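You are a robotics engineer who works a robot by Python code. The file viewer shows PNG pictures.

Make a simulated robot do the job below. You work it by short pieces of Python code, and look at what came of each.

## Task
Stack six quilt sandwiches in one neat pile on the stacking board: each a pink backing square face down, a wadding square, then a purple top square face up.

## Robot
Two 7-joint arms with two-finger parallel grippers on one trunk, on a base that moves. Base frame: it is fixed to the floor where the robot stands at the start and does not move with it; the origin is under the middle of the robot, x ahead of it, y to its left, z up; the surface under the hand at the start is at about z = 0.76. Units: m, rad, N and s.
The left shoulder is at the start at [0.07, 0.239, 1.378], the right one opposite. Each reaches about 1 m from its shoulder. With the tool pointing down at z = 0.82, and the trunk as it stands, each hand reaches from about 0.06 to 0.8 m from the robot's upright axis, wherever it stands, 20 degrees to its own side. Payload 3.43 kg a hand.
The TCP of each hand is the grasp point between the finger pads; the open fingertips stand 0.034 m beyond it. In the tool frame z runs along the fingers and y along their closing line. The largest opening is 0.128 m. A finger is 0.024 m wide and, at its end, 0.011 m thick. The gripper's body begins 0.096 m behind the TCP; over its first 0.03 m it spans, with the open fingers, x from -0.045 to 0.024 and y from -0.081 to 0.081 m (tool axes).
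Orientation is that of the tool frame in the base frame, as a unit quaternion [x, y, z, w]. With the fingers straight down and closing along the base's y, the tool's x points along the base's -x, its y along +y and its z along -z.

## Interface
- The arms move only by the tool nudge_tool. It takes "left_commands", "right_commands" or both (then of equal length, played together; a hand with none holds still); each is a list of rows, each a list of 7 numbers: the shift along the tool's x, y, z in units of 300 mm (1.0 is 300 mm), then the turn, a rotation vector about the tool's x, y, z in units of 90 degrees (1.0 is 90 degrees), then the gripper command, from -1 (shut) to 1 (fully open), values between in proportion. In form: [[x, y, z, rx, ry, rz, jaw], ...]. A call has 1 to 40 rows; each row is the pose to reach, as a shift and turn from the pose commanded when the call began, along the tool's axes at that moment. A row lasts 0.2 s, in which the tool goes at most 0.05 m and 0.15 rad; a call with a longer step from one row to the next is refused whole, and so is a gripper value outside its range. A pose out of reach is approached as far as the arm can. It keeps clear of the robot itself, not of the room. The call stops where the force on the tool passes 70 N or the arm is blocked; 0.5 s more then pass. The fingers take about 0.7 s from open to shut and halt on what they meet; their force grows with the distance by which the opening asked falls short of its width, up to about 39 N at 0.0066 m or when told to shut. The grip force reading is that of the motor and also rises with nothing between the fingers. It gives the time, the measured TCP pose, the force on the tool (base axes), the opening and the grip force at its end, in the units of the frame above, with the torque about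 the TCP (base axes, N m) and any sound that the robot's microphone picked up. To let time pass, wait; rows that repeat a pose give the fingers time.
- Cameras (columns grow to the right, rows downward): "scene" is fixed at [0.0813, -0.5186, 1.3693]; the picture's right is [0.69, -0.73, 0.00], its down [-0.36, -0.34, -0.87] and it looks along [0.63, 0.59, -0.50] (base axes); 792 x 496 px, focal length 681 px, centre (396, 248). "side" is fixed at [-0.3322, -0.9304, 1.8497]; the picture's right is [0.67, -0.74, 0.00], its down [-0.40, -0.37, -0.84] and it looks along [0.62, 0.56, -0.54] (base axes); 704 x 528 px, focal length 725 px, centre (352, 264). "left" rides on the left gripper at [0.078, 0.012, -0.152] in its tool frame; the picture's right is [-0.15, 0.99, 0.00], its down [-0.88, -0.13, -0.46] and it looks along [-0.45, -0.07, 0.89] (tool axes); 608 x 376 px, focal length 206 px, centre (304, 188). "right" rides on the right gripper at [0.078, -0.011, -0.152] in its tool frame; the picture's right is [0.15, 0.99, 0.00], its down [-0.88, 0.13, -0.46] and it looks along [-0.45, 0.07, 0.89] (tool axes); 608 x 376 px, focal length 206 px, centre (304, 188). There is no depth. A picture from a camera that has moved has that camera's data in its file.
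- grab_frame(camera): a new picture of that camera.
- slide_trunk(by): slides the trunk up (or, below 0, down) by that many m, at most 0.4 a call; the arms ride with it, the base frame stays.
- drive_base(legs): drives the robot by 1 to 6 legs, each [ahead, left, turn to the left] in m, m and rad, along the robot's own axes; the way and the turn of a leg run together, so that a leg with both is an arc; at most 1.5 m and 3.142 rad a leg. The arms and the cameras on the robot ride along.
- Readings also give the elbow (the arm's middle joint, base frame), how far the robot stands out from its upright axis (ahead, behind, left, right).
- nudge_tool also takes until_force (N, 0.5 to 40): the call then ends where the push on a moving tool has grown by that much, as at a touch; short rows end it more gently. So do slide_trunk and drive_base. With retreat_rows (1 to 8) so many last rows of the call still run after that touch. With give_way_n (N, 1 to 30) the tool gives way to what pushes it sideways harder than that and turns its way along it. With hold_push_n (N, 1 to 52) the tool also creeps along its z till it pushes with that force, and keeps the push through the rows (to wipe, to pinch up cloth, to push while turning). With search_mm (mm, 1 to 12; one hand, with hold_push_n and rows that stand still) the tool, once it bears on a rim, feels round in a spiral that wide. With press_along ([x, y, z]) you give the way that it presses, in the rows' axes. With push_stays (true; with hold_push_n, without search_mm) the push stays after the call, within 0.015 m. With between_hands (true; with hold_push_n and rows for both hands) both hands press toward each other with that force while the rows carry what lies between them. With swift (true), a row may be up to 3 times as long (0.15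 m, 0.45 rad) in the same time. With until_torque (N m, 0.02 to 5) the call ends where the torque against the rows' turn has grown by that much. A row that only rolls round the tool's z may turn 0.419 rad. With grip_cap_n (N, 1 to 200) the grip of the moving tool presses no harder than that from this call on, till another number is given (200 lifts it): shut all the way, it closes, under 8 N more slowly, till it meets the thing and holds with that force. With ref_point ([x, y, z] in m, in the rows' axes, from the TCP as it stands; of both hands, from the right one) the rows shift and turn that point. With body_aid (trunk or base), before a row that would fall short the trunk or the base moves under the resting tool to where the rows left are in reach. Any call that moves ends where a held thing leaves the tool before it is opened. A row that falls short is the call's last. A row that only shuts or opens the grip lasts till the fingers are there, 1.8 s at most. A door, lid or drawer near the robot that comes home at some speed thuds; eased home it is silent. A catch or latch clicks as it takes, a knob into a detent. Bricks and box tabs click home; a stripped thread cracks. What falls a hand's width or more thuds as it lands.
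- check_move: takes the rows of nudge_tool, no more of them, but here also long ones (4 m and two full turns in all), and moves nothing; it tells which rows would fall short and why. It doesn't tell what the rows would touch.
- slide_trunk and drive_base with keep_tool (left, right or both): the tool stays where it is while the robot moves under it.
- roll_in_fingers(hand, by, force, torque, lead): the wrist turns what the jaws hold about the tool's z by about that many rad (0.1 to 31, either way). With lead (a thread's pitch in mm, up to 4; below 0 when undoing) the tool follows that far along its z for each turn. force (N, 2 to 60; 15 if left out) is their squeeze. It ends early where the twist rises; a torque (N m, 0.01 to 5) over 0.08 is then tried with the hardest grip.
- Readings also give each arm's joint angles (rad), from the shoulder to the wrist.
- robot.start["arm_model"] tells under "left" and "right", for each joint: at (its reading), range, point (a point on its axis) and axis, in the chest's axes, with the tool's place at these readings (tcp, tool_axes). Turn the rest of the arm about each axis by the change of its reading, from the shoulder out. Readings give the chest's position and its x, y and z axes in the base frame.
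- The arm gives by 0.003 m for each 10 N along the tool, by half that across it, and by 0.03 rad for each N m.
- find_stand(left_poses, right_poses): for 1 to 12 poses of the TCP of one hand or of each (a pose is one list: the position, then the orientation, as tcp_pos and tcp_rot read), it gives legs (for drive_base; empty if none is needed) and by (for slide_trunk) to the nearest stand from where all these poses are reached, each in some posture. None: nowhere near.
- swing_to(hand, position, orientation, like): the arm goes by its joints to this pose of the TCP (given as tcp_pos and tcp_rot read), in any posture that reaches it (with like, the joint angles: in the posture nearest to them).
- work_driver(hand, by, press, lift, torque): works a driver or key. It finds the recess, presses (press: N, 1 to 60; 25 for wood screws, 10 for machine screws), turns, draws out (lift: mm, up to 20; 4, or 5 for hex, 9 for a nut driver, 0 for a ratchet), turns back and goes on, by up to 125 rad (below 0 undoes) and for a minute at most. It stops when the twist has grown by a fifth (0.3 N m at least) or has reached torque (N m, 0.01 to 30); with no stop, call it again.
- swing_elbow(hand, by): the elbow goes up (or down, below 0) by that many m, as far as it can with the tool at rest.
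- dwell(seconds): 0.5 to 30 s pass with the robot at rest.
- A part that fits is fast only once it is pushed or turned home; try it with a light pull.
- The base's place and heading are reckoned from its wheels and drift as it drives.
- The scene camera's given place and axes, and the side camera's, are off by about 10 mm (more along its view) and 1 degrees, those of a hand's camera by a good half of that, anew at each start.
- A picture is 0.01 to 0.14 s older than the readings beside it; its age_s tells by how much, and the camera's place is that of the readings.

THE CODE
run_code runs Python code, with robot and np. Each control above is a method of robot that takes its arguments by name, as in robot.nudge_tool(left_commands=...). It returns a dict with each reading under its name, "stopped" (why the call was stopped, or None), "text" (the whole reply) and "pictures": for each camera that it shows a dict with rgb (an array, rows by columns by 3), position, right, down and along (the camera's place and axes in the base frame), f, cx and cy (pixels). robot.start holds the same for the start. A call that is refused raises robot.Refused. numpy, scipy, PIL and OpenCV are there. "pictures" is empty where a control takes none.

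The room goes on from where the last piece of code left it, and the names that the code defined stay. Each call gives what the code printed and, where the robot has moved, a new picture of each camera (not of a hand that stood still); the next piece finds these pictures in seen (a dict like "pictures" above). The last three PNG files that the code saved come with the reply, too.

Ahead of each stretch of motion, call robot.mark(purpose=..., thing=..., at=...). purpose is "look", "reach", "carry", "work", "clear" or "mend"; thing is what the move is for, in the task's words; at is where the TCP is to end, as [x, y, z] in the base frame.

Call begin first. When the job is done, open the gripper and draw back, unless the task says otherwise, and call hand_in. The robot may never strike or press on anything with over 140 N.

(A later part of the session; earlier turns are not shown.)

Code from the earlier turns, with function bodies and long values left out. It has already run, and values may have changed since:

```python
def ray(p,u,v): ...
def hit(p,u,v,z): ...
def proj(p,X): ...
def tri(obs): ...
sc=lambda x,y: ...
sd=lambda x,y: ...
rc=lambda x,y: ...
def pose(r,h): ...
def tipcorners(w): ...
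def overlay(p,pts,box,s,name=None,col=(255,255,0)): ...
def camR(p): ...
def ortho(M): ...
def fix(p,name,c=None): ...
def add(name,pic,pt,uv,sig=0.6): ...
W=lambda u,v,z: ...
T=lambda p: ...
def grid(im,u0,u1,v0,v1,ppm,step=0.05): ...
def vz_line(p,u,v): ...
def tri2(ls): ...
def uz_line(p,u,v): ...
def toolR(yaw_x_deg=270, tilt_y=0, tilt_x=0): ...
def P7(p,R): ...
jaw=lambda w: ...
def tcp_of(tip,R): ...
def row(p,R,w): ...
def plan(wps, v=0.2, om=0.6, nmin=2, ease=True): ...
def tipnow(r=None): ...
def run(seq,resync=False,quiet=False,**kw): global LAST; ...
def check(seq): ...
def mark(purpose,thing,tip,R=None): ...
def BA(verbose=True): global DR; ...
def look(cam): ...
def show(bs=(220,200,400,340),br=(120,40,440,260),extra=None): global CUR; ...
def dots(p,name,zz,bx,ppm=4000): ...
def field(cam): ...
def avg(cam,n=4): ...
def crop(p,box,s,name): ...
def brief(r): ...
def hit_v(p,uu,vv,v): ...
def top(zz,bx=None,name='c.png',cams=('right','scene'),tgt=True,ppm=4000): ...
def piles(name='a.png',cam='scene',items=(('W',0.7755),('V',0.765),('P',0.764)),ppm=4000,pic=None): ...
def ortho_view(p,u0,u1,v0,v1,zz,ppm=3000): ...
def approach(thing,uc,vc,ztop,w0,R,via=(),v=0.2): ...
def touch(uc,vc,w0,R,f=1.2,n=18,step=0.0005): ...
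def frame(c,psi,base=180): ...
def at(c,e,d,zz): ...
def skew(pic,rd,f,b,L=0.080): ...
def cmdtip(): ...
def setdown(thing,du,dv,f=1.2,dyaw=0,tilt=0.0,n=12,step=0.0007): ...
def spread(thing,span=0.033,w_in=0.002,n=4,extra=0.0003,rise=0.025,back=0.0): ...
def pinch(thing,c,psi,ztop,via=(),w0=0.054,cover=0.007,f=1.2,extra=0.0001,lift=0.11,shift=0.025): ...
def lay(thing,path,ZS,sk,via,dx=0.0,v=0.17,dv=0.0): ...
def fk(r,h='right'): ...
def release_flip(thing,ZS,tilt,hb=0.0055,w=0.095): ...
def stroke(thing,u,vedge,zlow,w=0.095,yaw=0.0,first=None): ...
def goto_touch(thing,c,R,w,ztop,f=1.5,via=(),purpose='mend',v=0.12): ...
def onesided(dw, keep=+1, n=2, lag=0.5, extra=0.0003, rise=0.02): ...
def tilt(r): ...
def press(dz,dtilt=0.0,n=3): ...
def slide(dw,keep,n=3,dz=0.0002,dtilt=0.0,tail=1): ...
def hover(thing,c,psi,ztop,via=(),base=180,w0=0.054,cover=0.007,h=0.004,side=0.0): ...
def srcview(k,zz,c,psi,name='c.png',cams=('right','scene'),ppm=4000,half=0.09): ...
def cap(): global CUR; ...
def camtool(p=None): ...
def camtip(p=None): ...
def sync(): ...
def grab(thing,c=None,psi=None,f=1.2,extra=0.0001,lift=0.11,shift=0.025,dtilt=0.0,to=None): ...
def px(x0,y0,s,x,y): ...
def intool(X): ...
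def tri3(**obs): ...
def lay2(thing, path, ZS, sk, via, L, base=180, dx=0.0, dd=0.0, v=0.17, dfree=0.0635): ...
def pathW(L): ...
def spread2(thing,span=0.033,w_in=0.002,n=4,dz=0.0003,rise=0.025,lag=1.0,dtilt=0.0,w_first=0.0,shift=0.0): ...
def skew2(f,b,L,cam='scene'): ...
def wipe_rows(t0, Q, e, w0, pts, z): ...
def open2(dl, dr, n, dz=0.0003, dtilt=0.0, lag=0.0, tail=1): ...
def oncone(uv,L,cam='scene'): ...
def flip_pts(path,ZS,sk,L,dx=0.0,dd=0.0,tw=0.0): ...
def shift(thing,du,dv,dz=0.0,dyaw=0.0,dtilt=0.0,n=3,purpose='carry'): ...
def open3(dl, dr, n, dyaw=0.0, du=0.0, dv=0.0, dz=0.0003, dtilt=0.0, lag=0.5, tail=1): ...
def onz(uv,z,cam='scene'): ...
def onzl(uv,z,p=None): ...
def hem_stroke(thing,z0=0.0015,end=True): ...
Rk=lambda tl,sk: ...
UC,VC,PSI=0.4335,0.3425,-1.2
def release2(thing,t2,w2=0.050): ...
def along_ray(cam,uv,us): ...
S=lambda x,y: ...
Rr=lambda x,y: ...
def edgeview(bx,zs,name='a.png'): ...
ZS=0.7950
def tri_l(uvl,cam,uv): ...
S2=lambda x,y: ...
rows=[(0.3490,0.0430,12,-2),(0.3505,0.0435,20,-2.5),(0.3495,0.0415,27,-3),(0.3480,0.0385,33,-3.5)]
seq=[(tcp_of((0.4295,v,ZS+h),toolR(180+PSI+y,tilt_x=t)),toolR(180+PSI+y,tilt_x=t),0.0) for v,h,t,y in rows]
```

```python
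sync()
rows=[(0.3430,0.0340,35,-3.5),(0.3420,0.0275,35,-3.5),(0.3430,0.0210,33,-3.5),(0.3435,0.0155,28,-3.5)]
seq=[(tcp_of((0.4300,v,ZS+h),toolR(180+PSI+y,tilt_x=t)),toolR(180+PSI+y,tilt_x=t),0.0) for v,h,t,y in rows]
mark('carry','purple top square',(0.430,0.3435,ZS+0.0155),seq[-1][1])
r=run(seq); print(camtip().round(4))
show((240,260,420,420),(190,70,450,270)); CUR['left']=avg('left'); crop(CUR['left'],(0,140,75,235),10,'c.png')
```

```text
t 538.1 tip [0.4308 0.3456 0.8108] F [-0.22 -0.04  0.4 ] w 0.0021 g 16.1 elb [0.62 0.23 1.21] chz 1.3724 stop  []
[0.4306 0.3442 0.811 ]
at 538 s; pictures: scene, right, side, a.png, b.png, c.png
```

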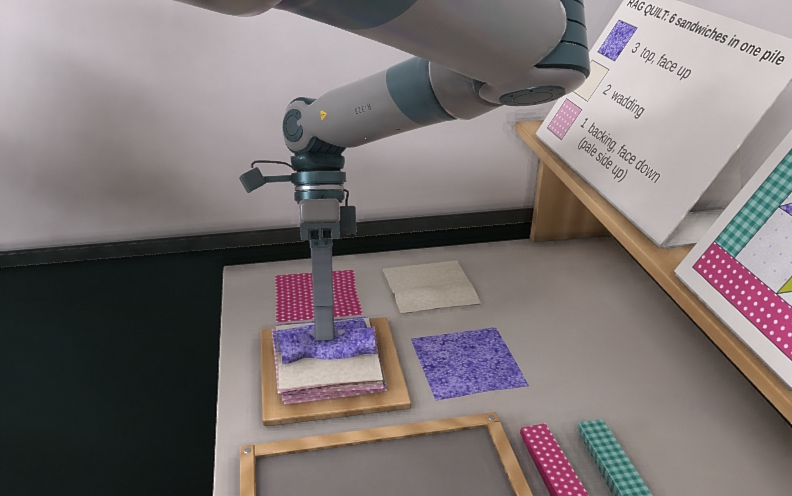

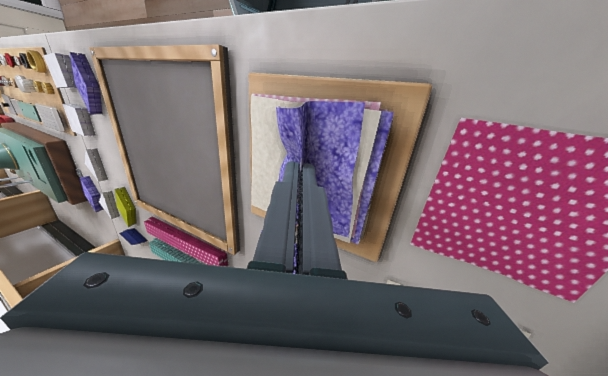

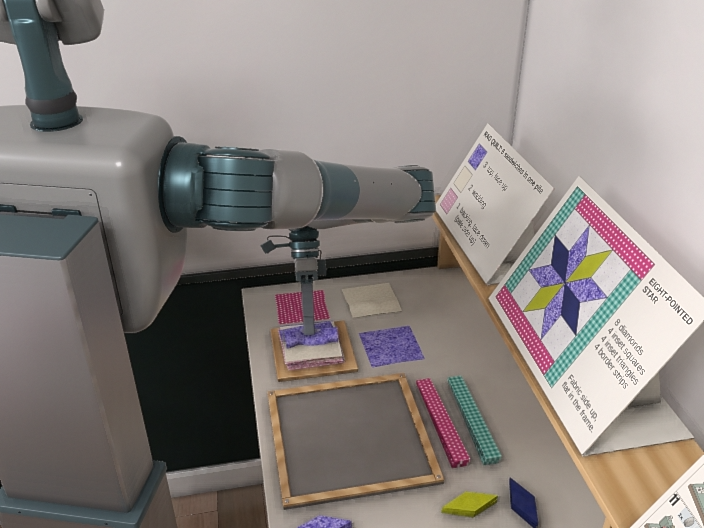

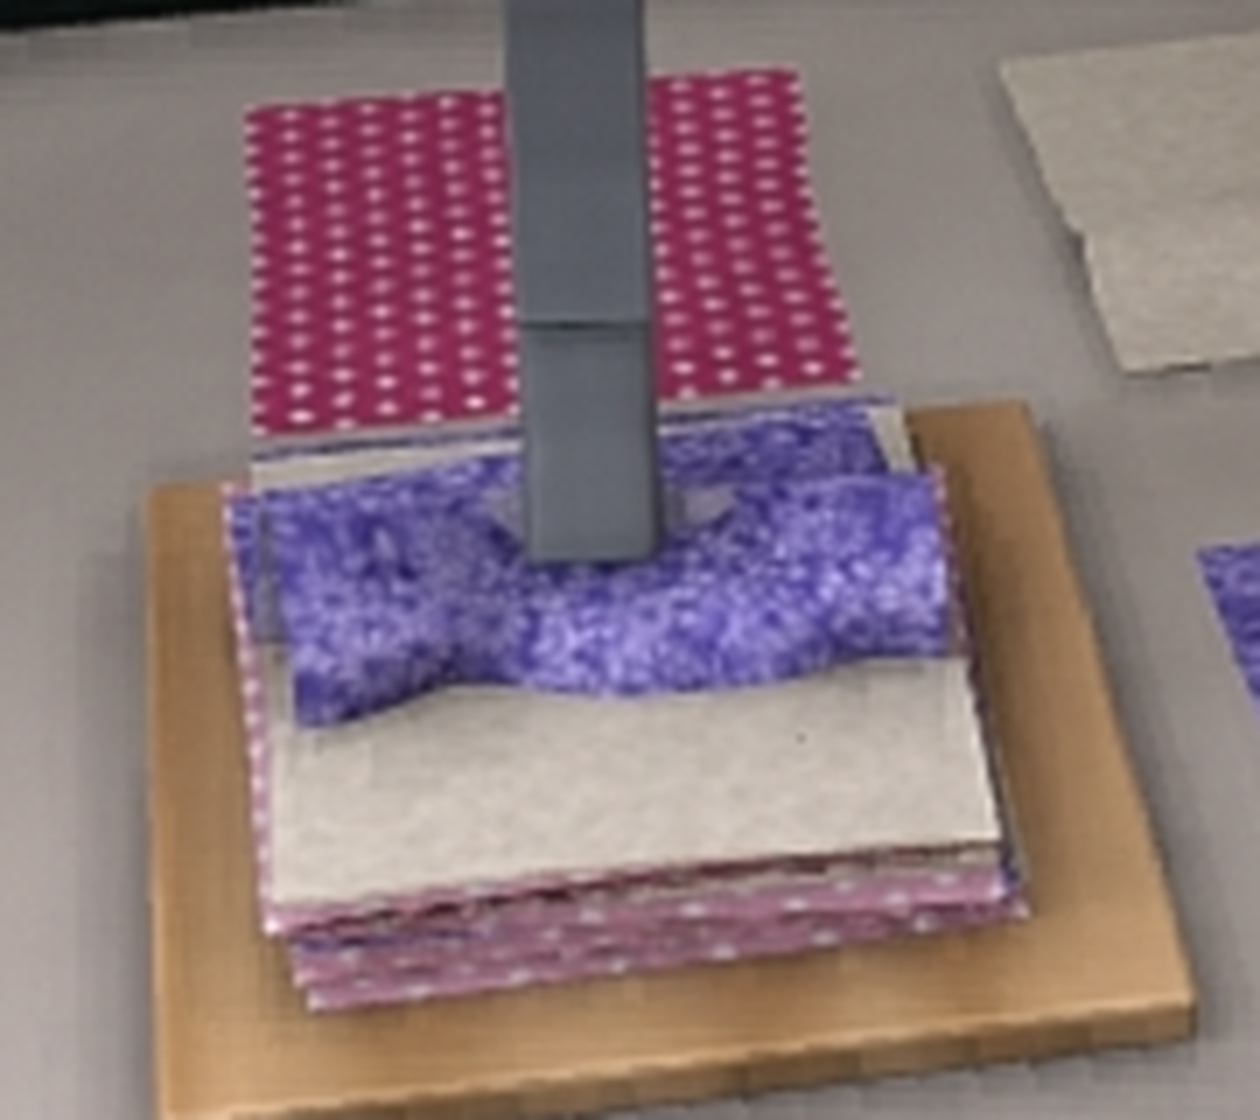

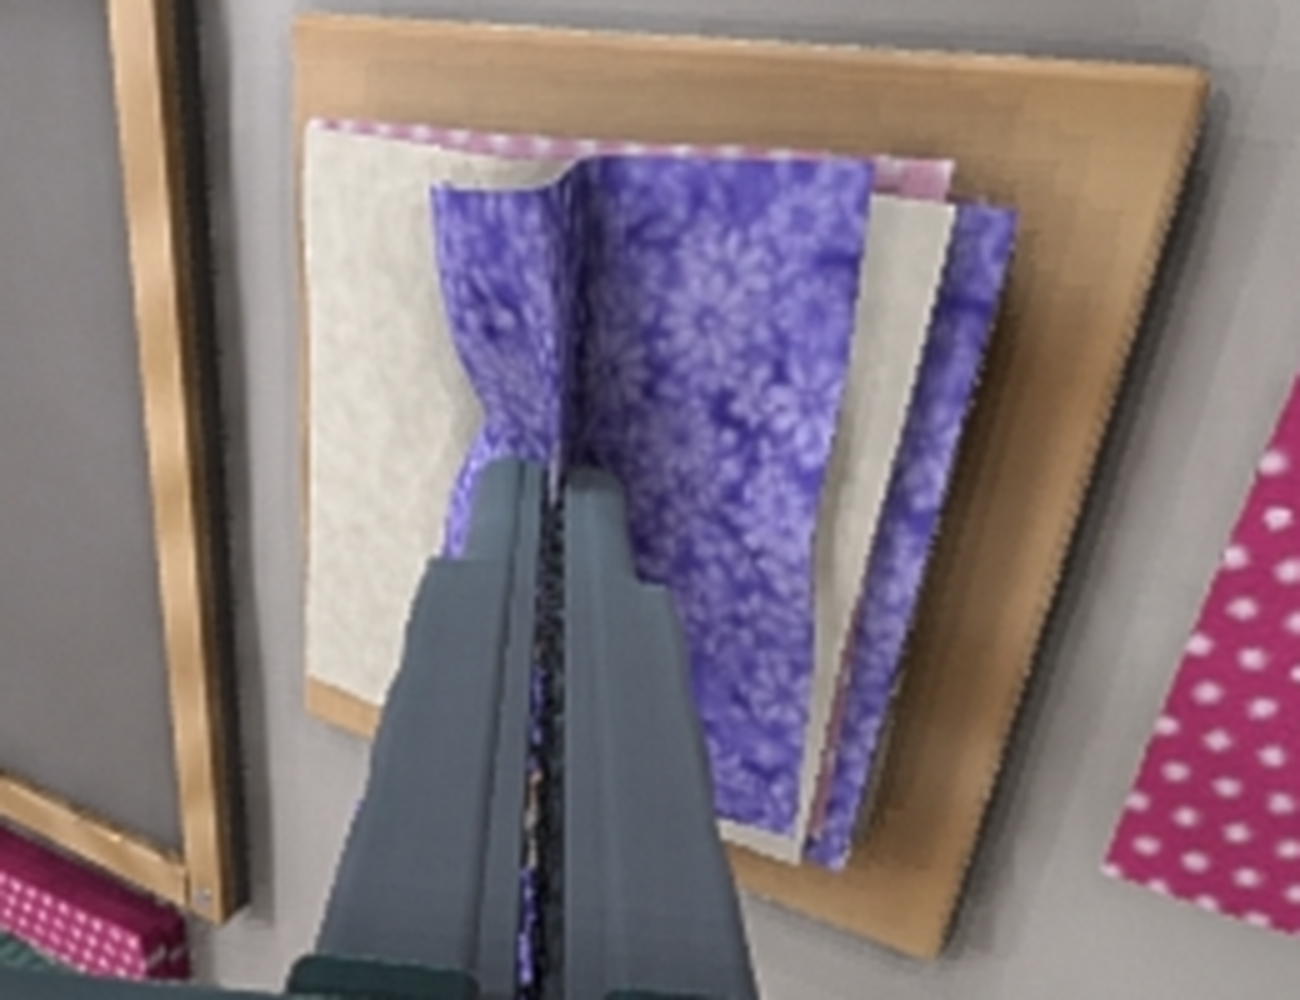

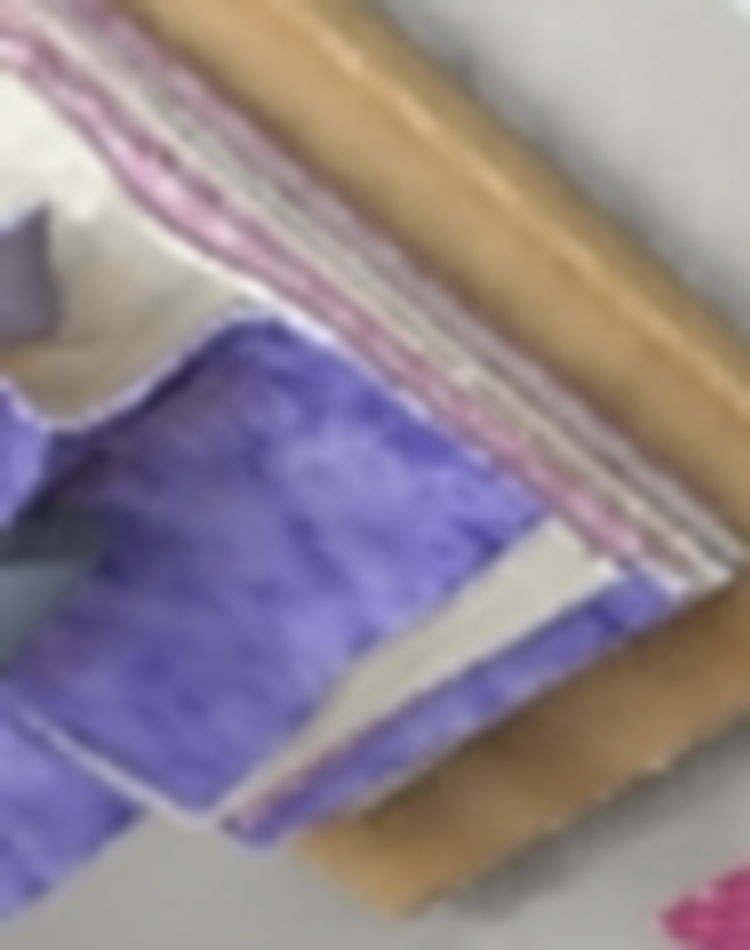

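```python
sync()
rows=[(0.3490,0.0135,22,-3.5),(0.3535,0.0105,15,-3.5),(0.3555,0.0075,8,-3.5)]
seq=[(tcp_of((0.4310,v,ZS+h),toolR(180+PSI+y,tilt_x=t)),toolR(180+PSI+y,tilt_x=t),0.0) for v,h,t,y in rows]
mark('carry','purple top square',(0.431,0.3555,ZS+0.0075),seq[-1][1])
r=run(seq); print(camtip().round(4))
show((240,260,420,420),(190,70,450,270)); top(0.7955)
```

```text
t 539.4 tip [0.4305 0.3553 0.8015] F [-0.26  0.68  0.1 ] w 0.002 g 16.4 elb [0.65 0.18 1.22] chz 1.3723 stop  []
[0.4299 0.3554 0.8024]
at 540 s; pictures: scene, right, side, a.png, b.png, c.png
```

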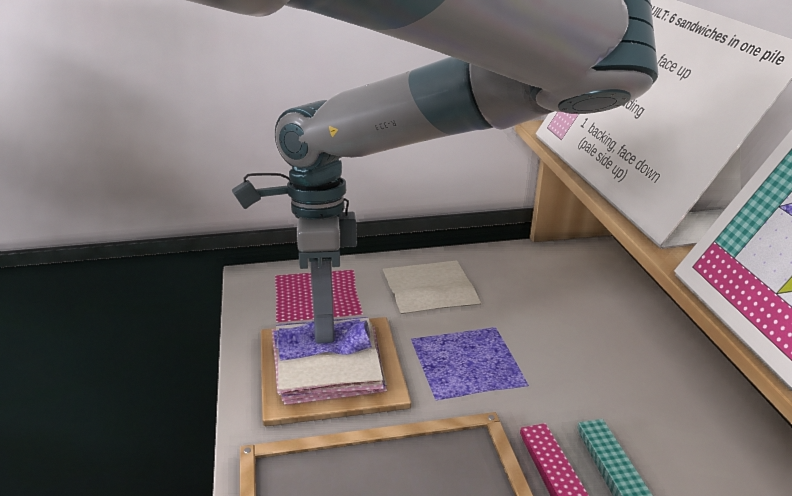

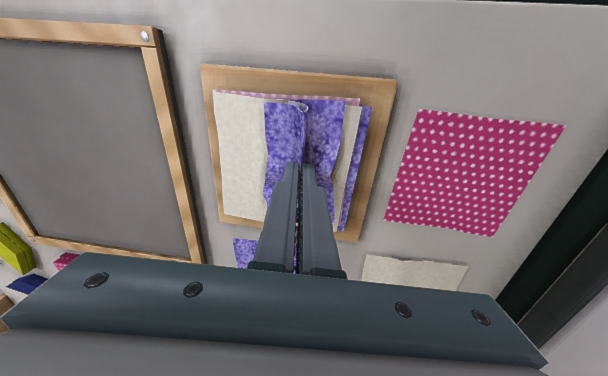

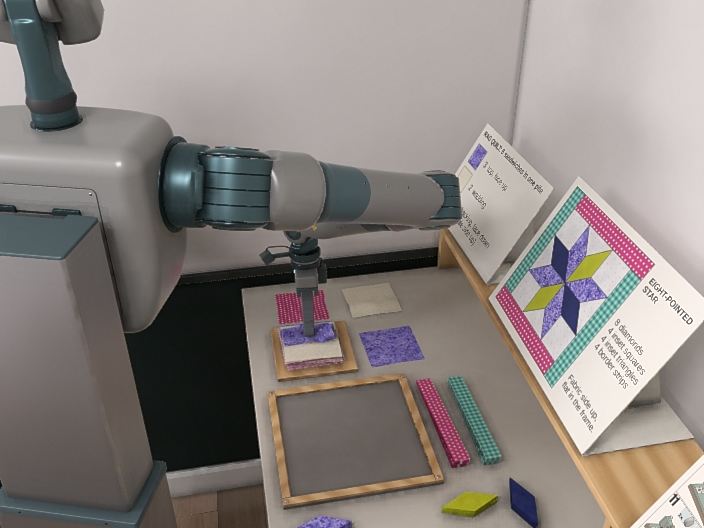

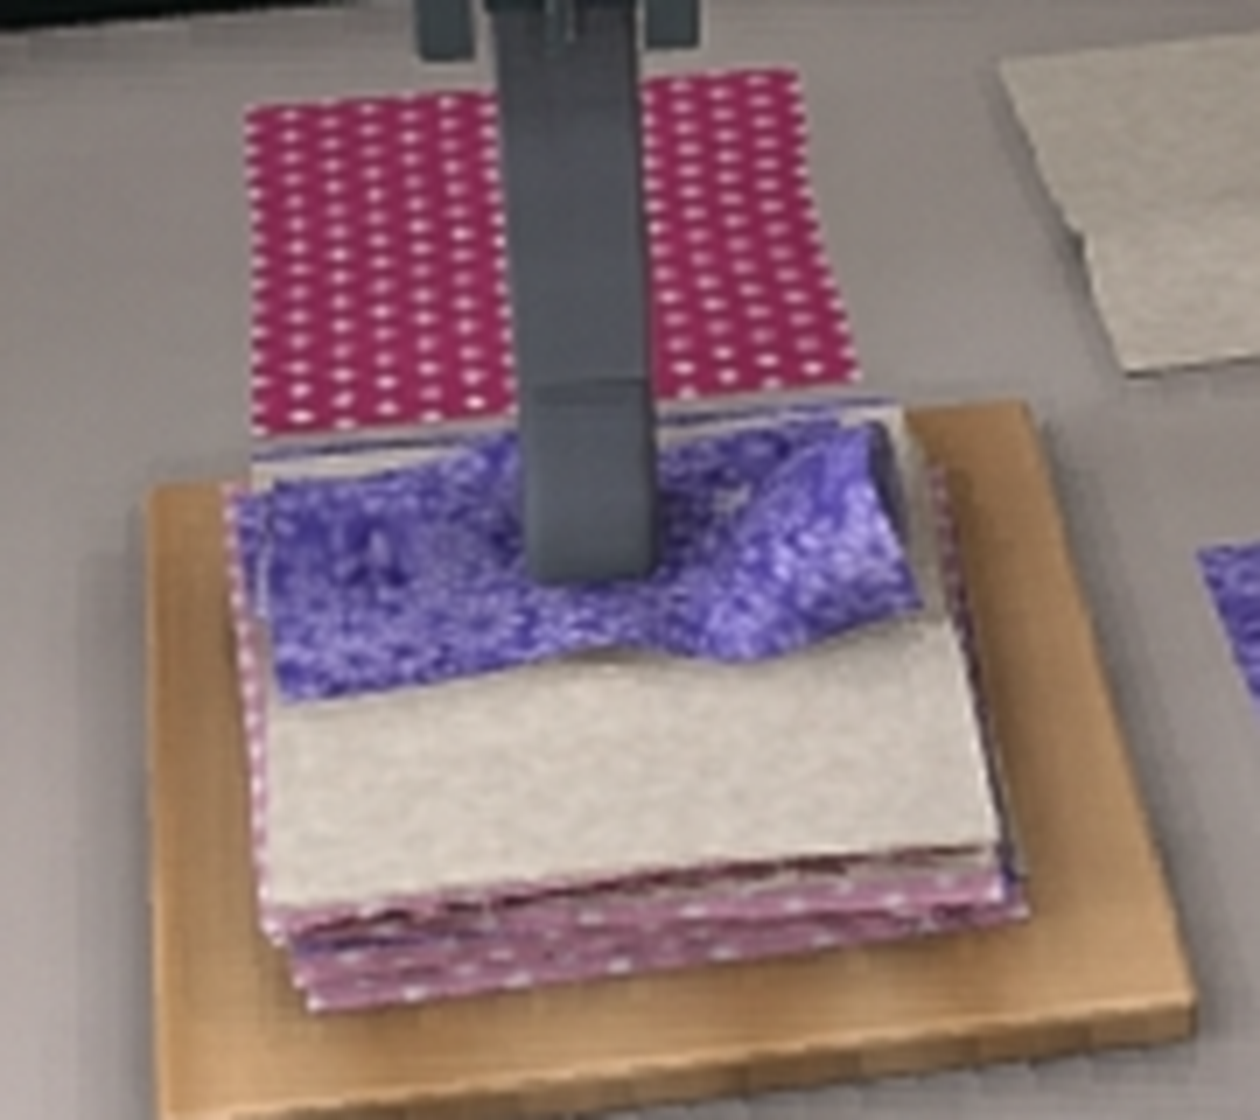

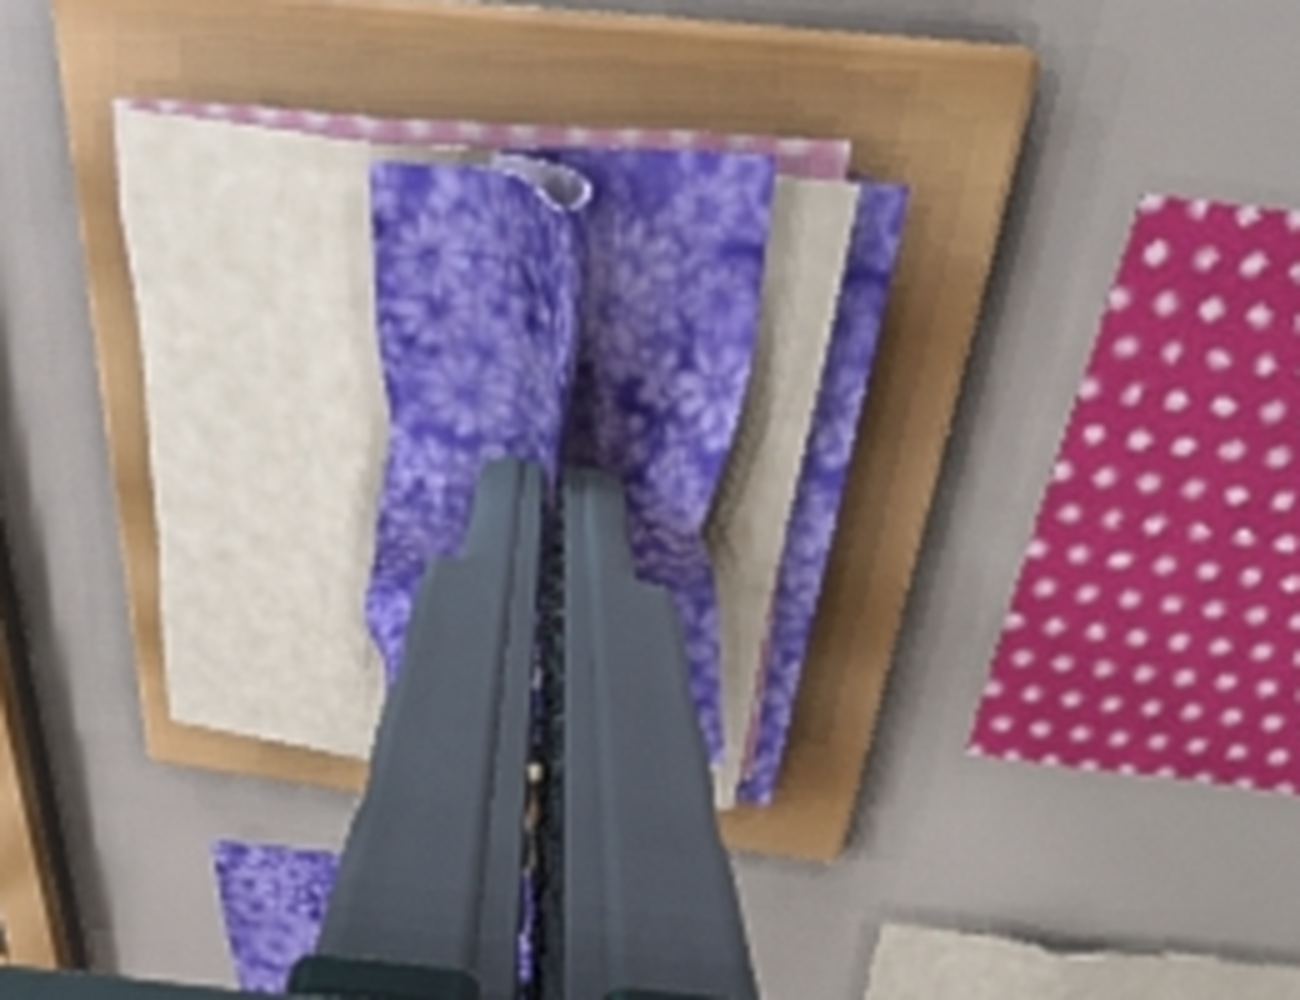

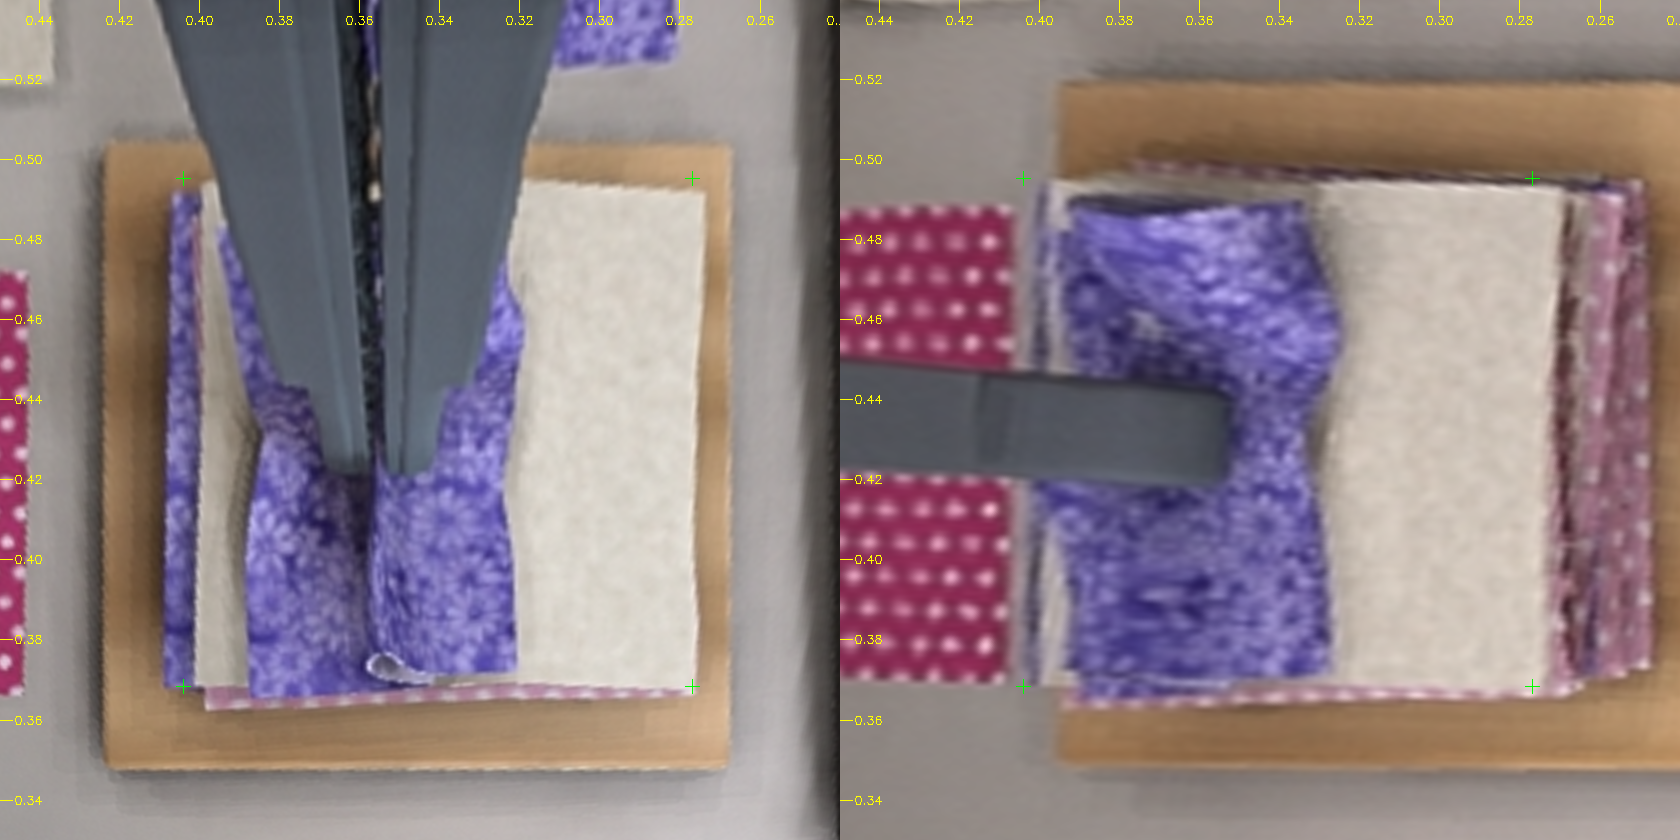

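```python
sync()
rows=[(0.3510,0.0085,8,-3.5),(0.3440,0.0090,7,-3.5),(0.3370,0.0080,5,-3.5)]
seq=[(tcp_of((0.4305,v,ZS+h),toolR(180+PSI+y,tilt_x=t)),toolR(180+PSI+y,tilt_x=t),0.0) for v,h,t,y in rows]
mark('carry','purple top square',(0.4305,0.337,ZS+0.008),seq[-1][1])
r=run(seq); print(camtip().round(4))
show((240,280,420,420),(190,70,450,270)); top(0.7955)
```

```text
t 540.9 tip [0.4309 0.3384 0.8016] F [0.76 0.82 0.3 ] w 0.002 g 15.9 elb [0.66 0.16 1.22] chz 1.3724 stop  []
[0.4309 0.3373 0.8022]
at 541 s; pictures: scene, right, side, a.png, b.png, c.png
```

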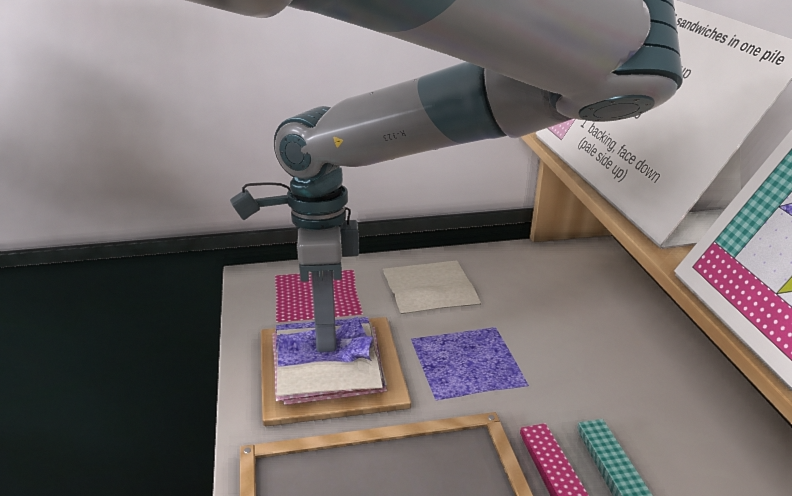

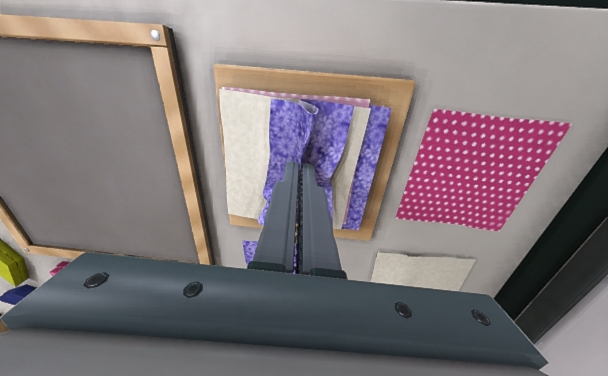

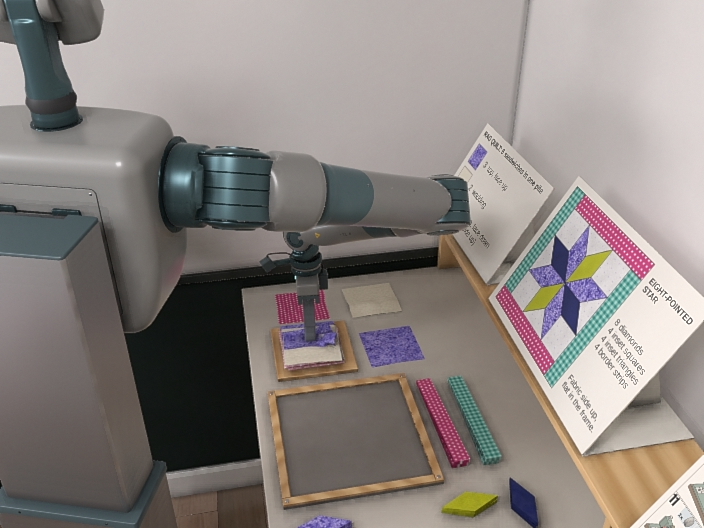

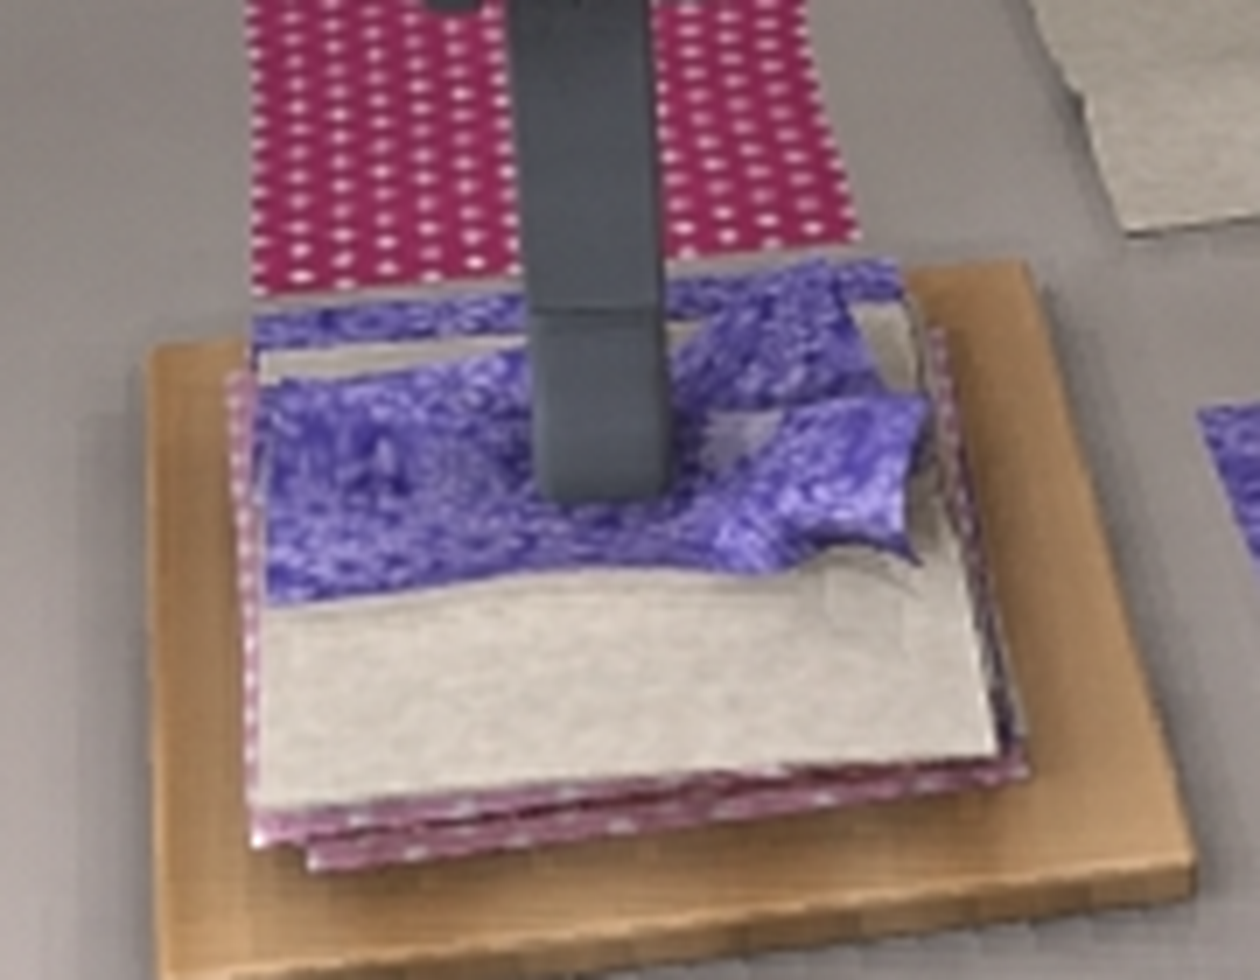

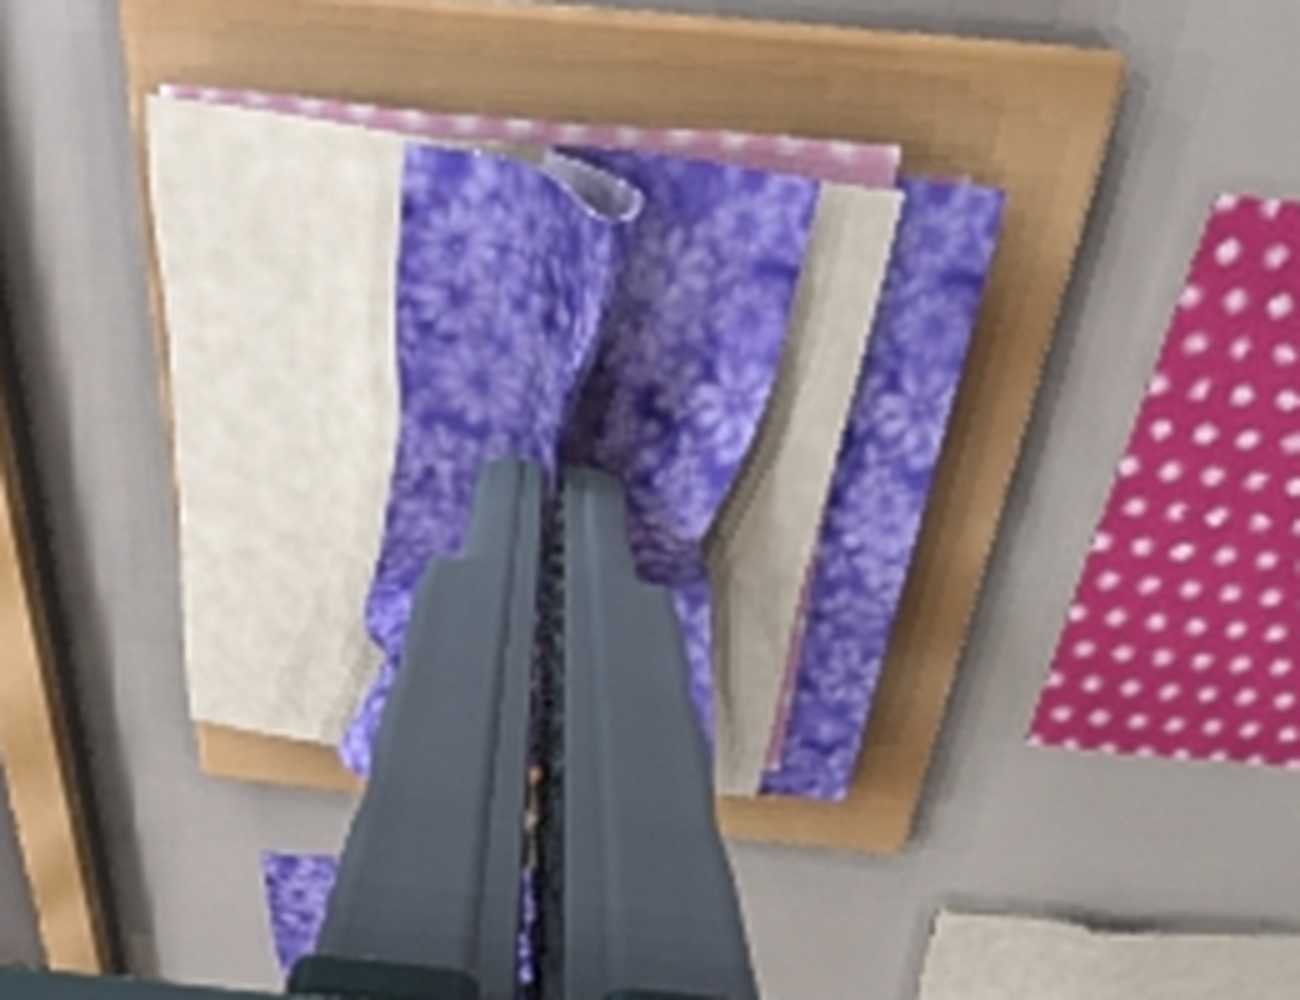

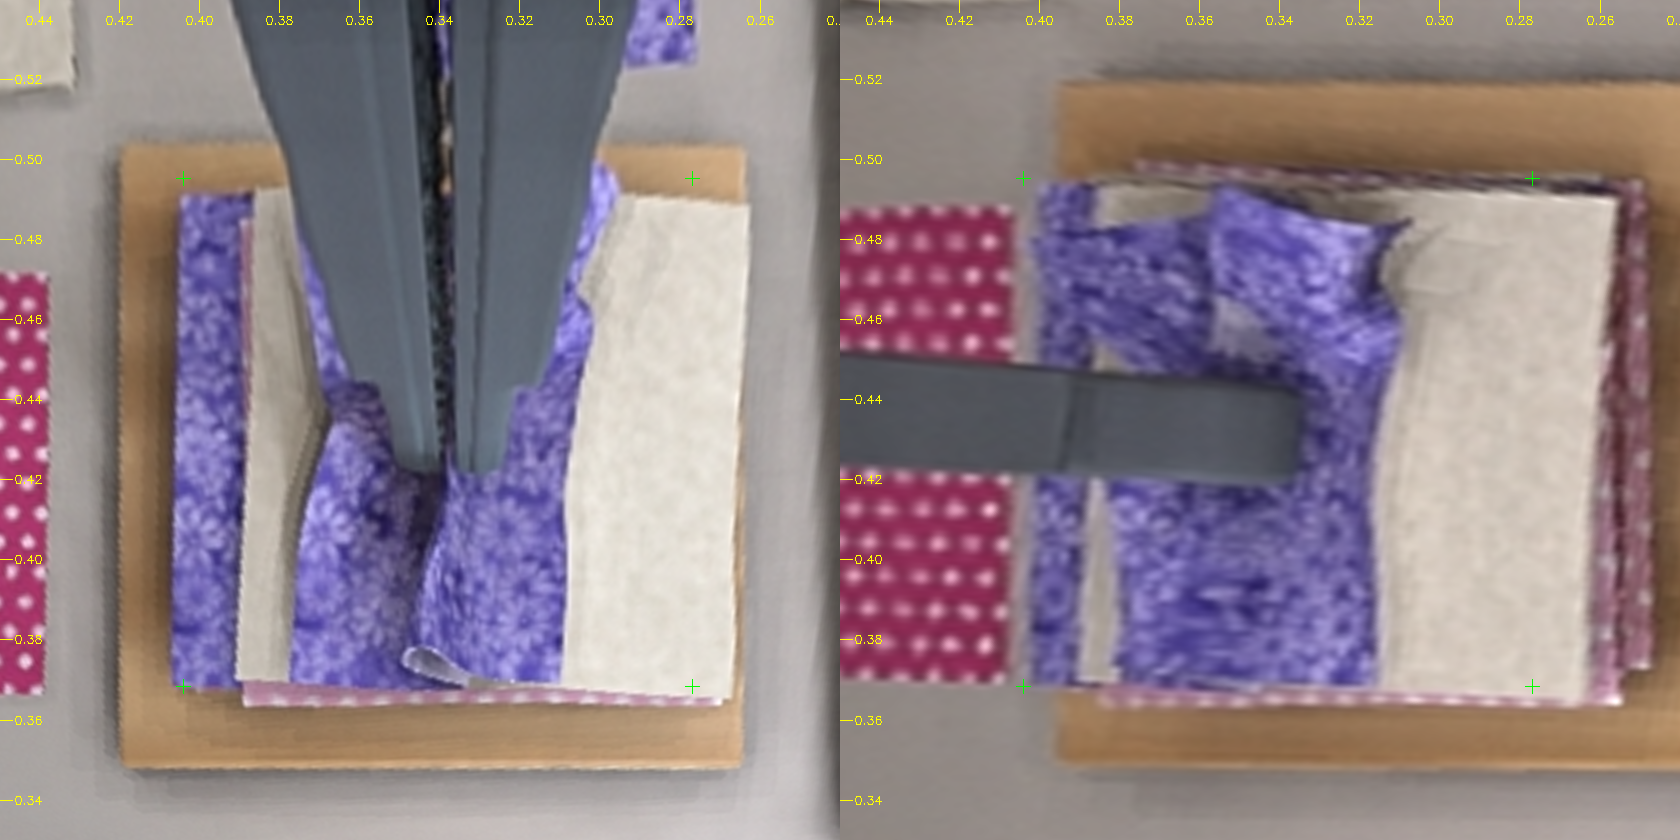

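```python
sync()
rows=[(0.3440,0.0075,5,-3.0),(0.3510,0.0075,5,-2.5),(0.3570,0.0075,5,-2.0)]
seq=[(tcp_of((0.4310,v,ZS+h),toolR(180+PSI+y,tilt_x=t)),toolR(180+PSI+y,tilt_x=t),0.0) for v,h,t,y in rows]
mark('mend','wadding square',(0.431,0.357,ZS+0.0075),seq[-1][1])
r=run(seq); print(camtip().round(4))
show((240,280,420,420),(190,70,450,270)); top(0.7935)
```

```text
t 542.2 tip [0.4315 0.3572 0.8022] F [0.28 0.46 0.  ] w 0.002 g 16.2 elb [0.66 0.17 1.22] chz 1.3738 stop  []
[0.4318 0.355  0.8031]
at 542 s; pictures: scene, right, side, a.png, b.png, c.png
```

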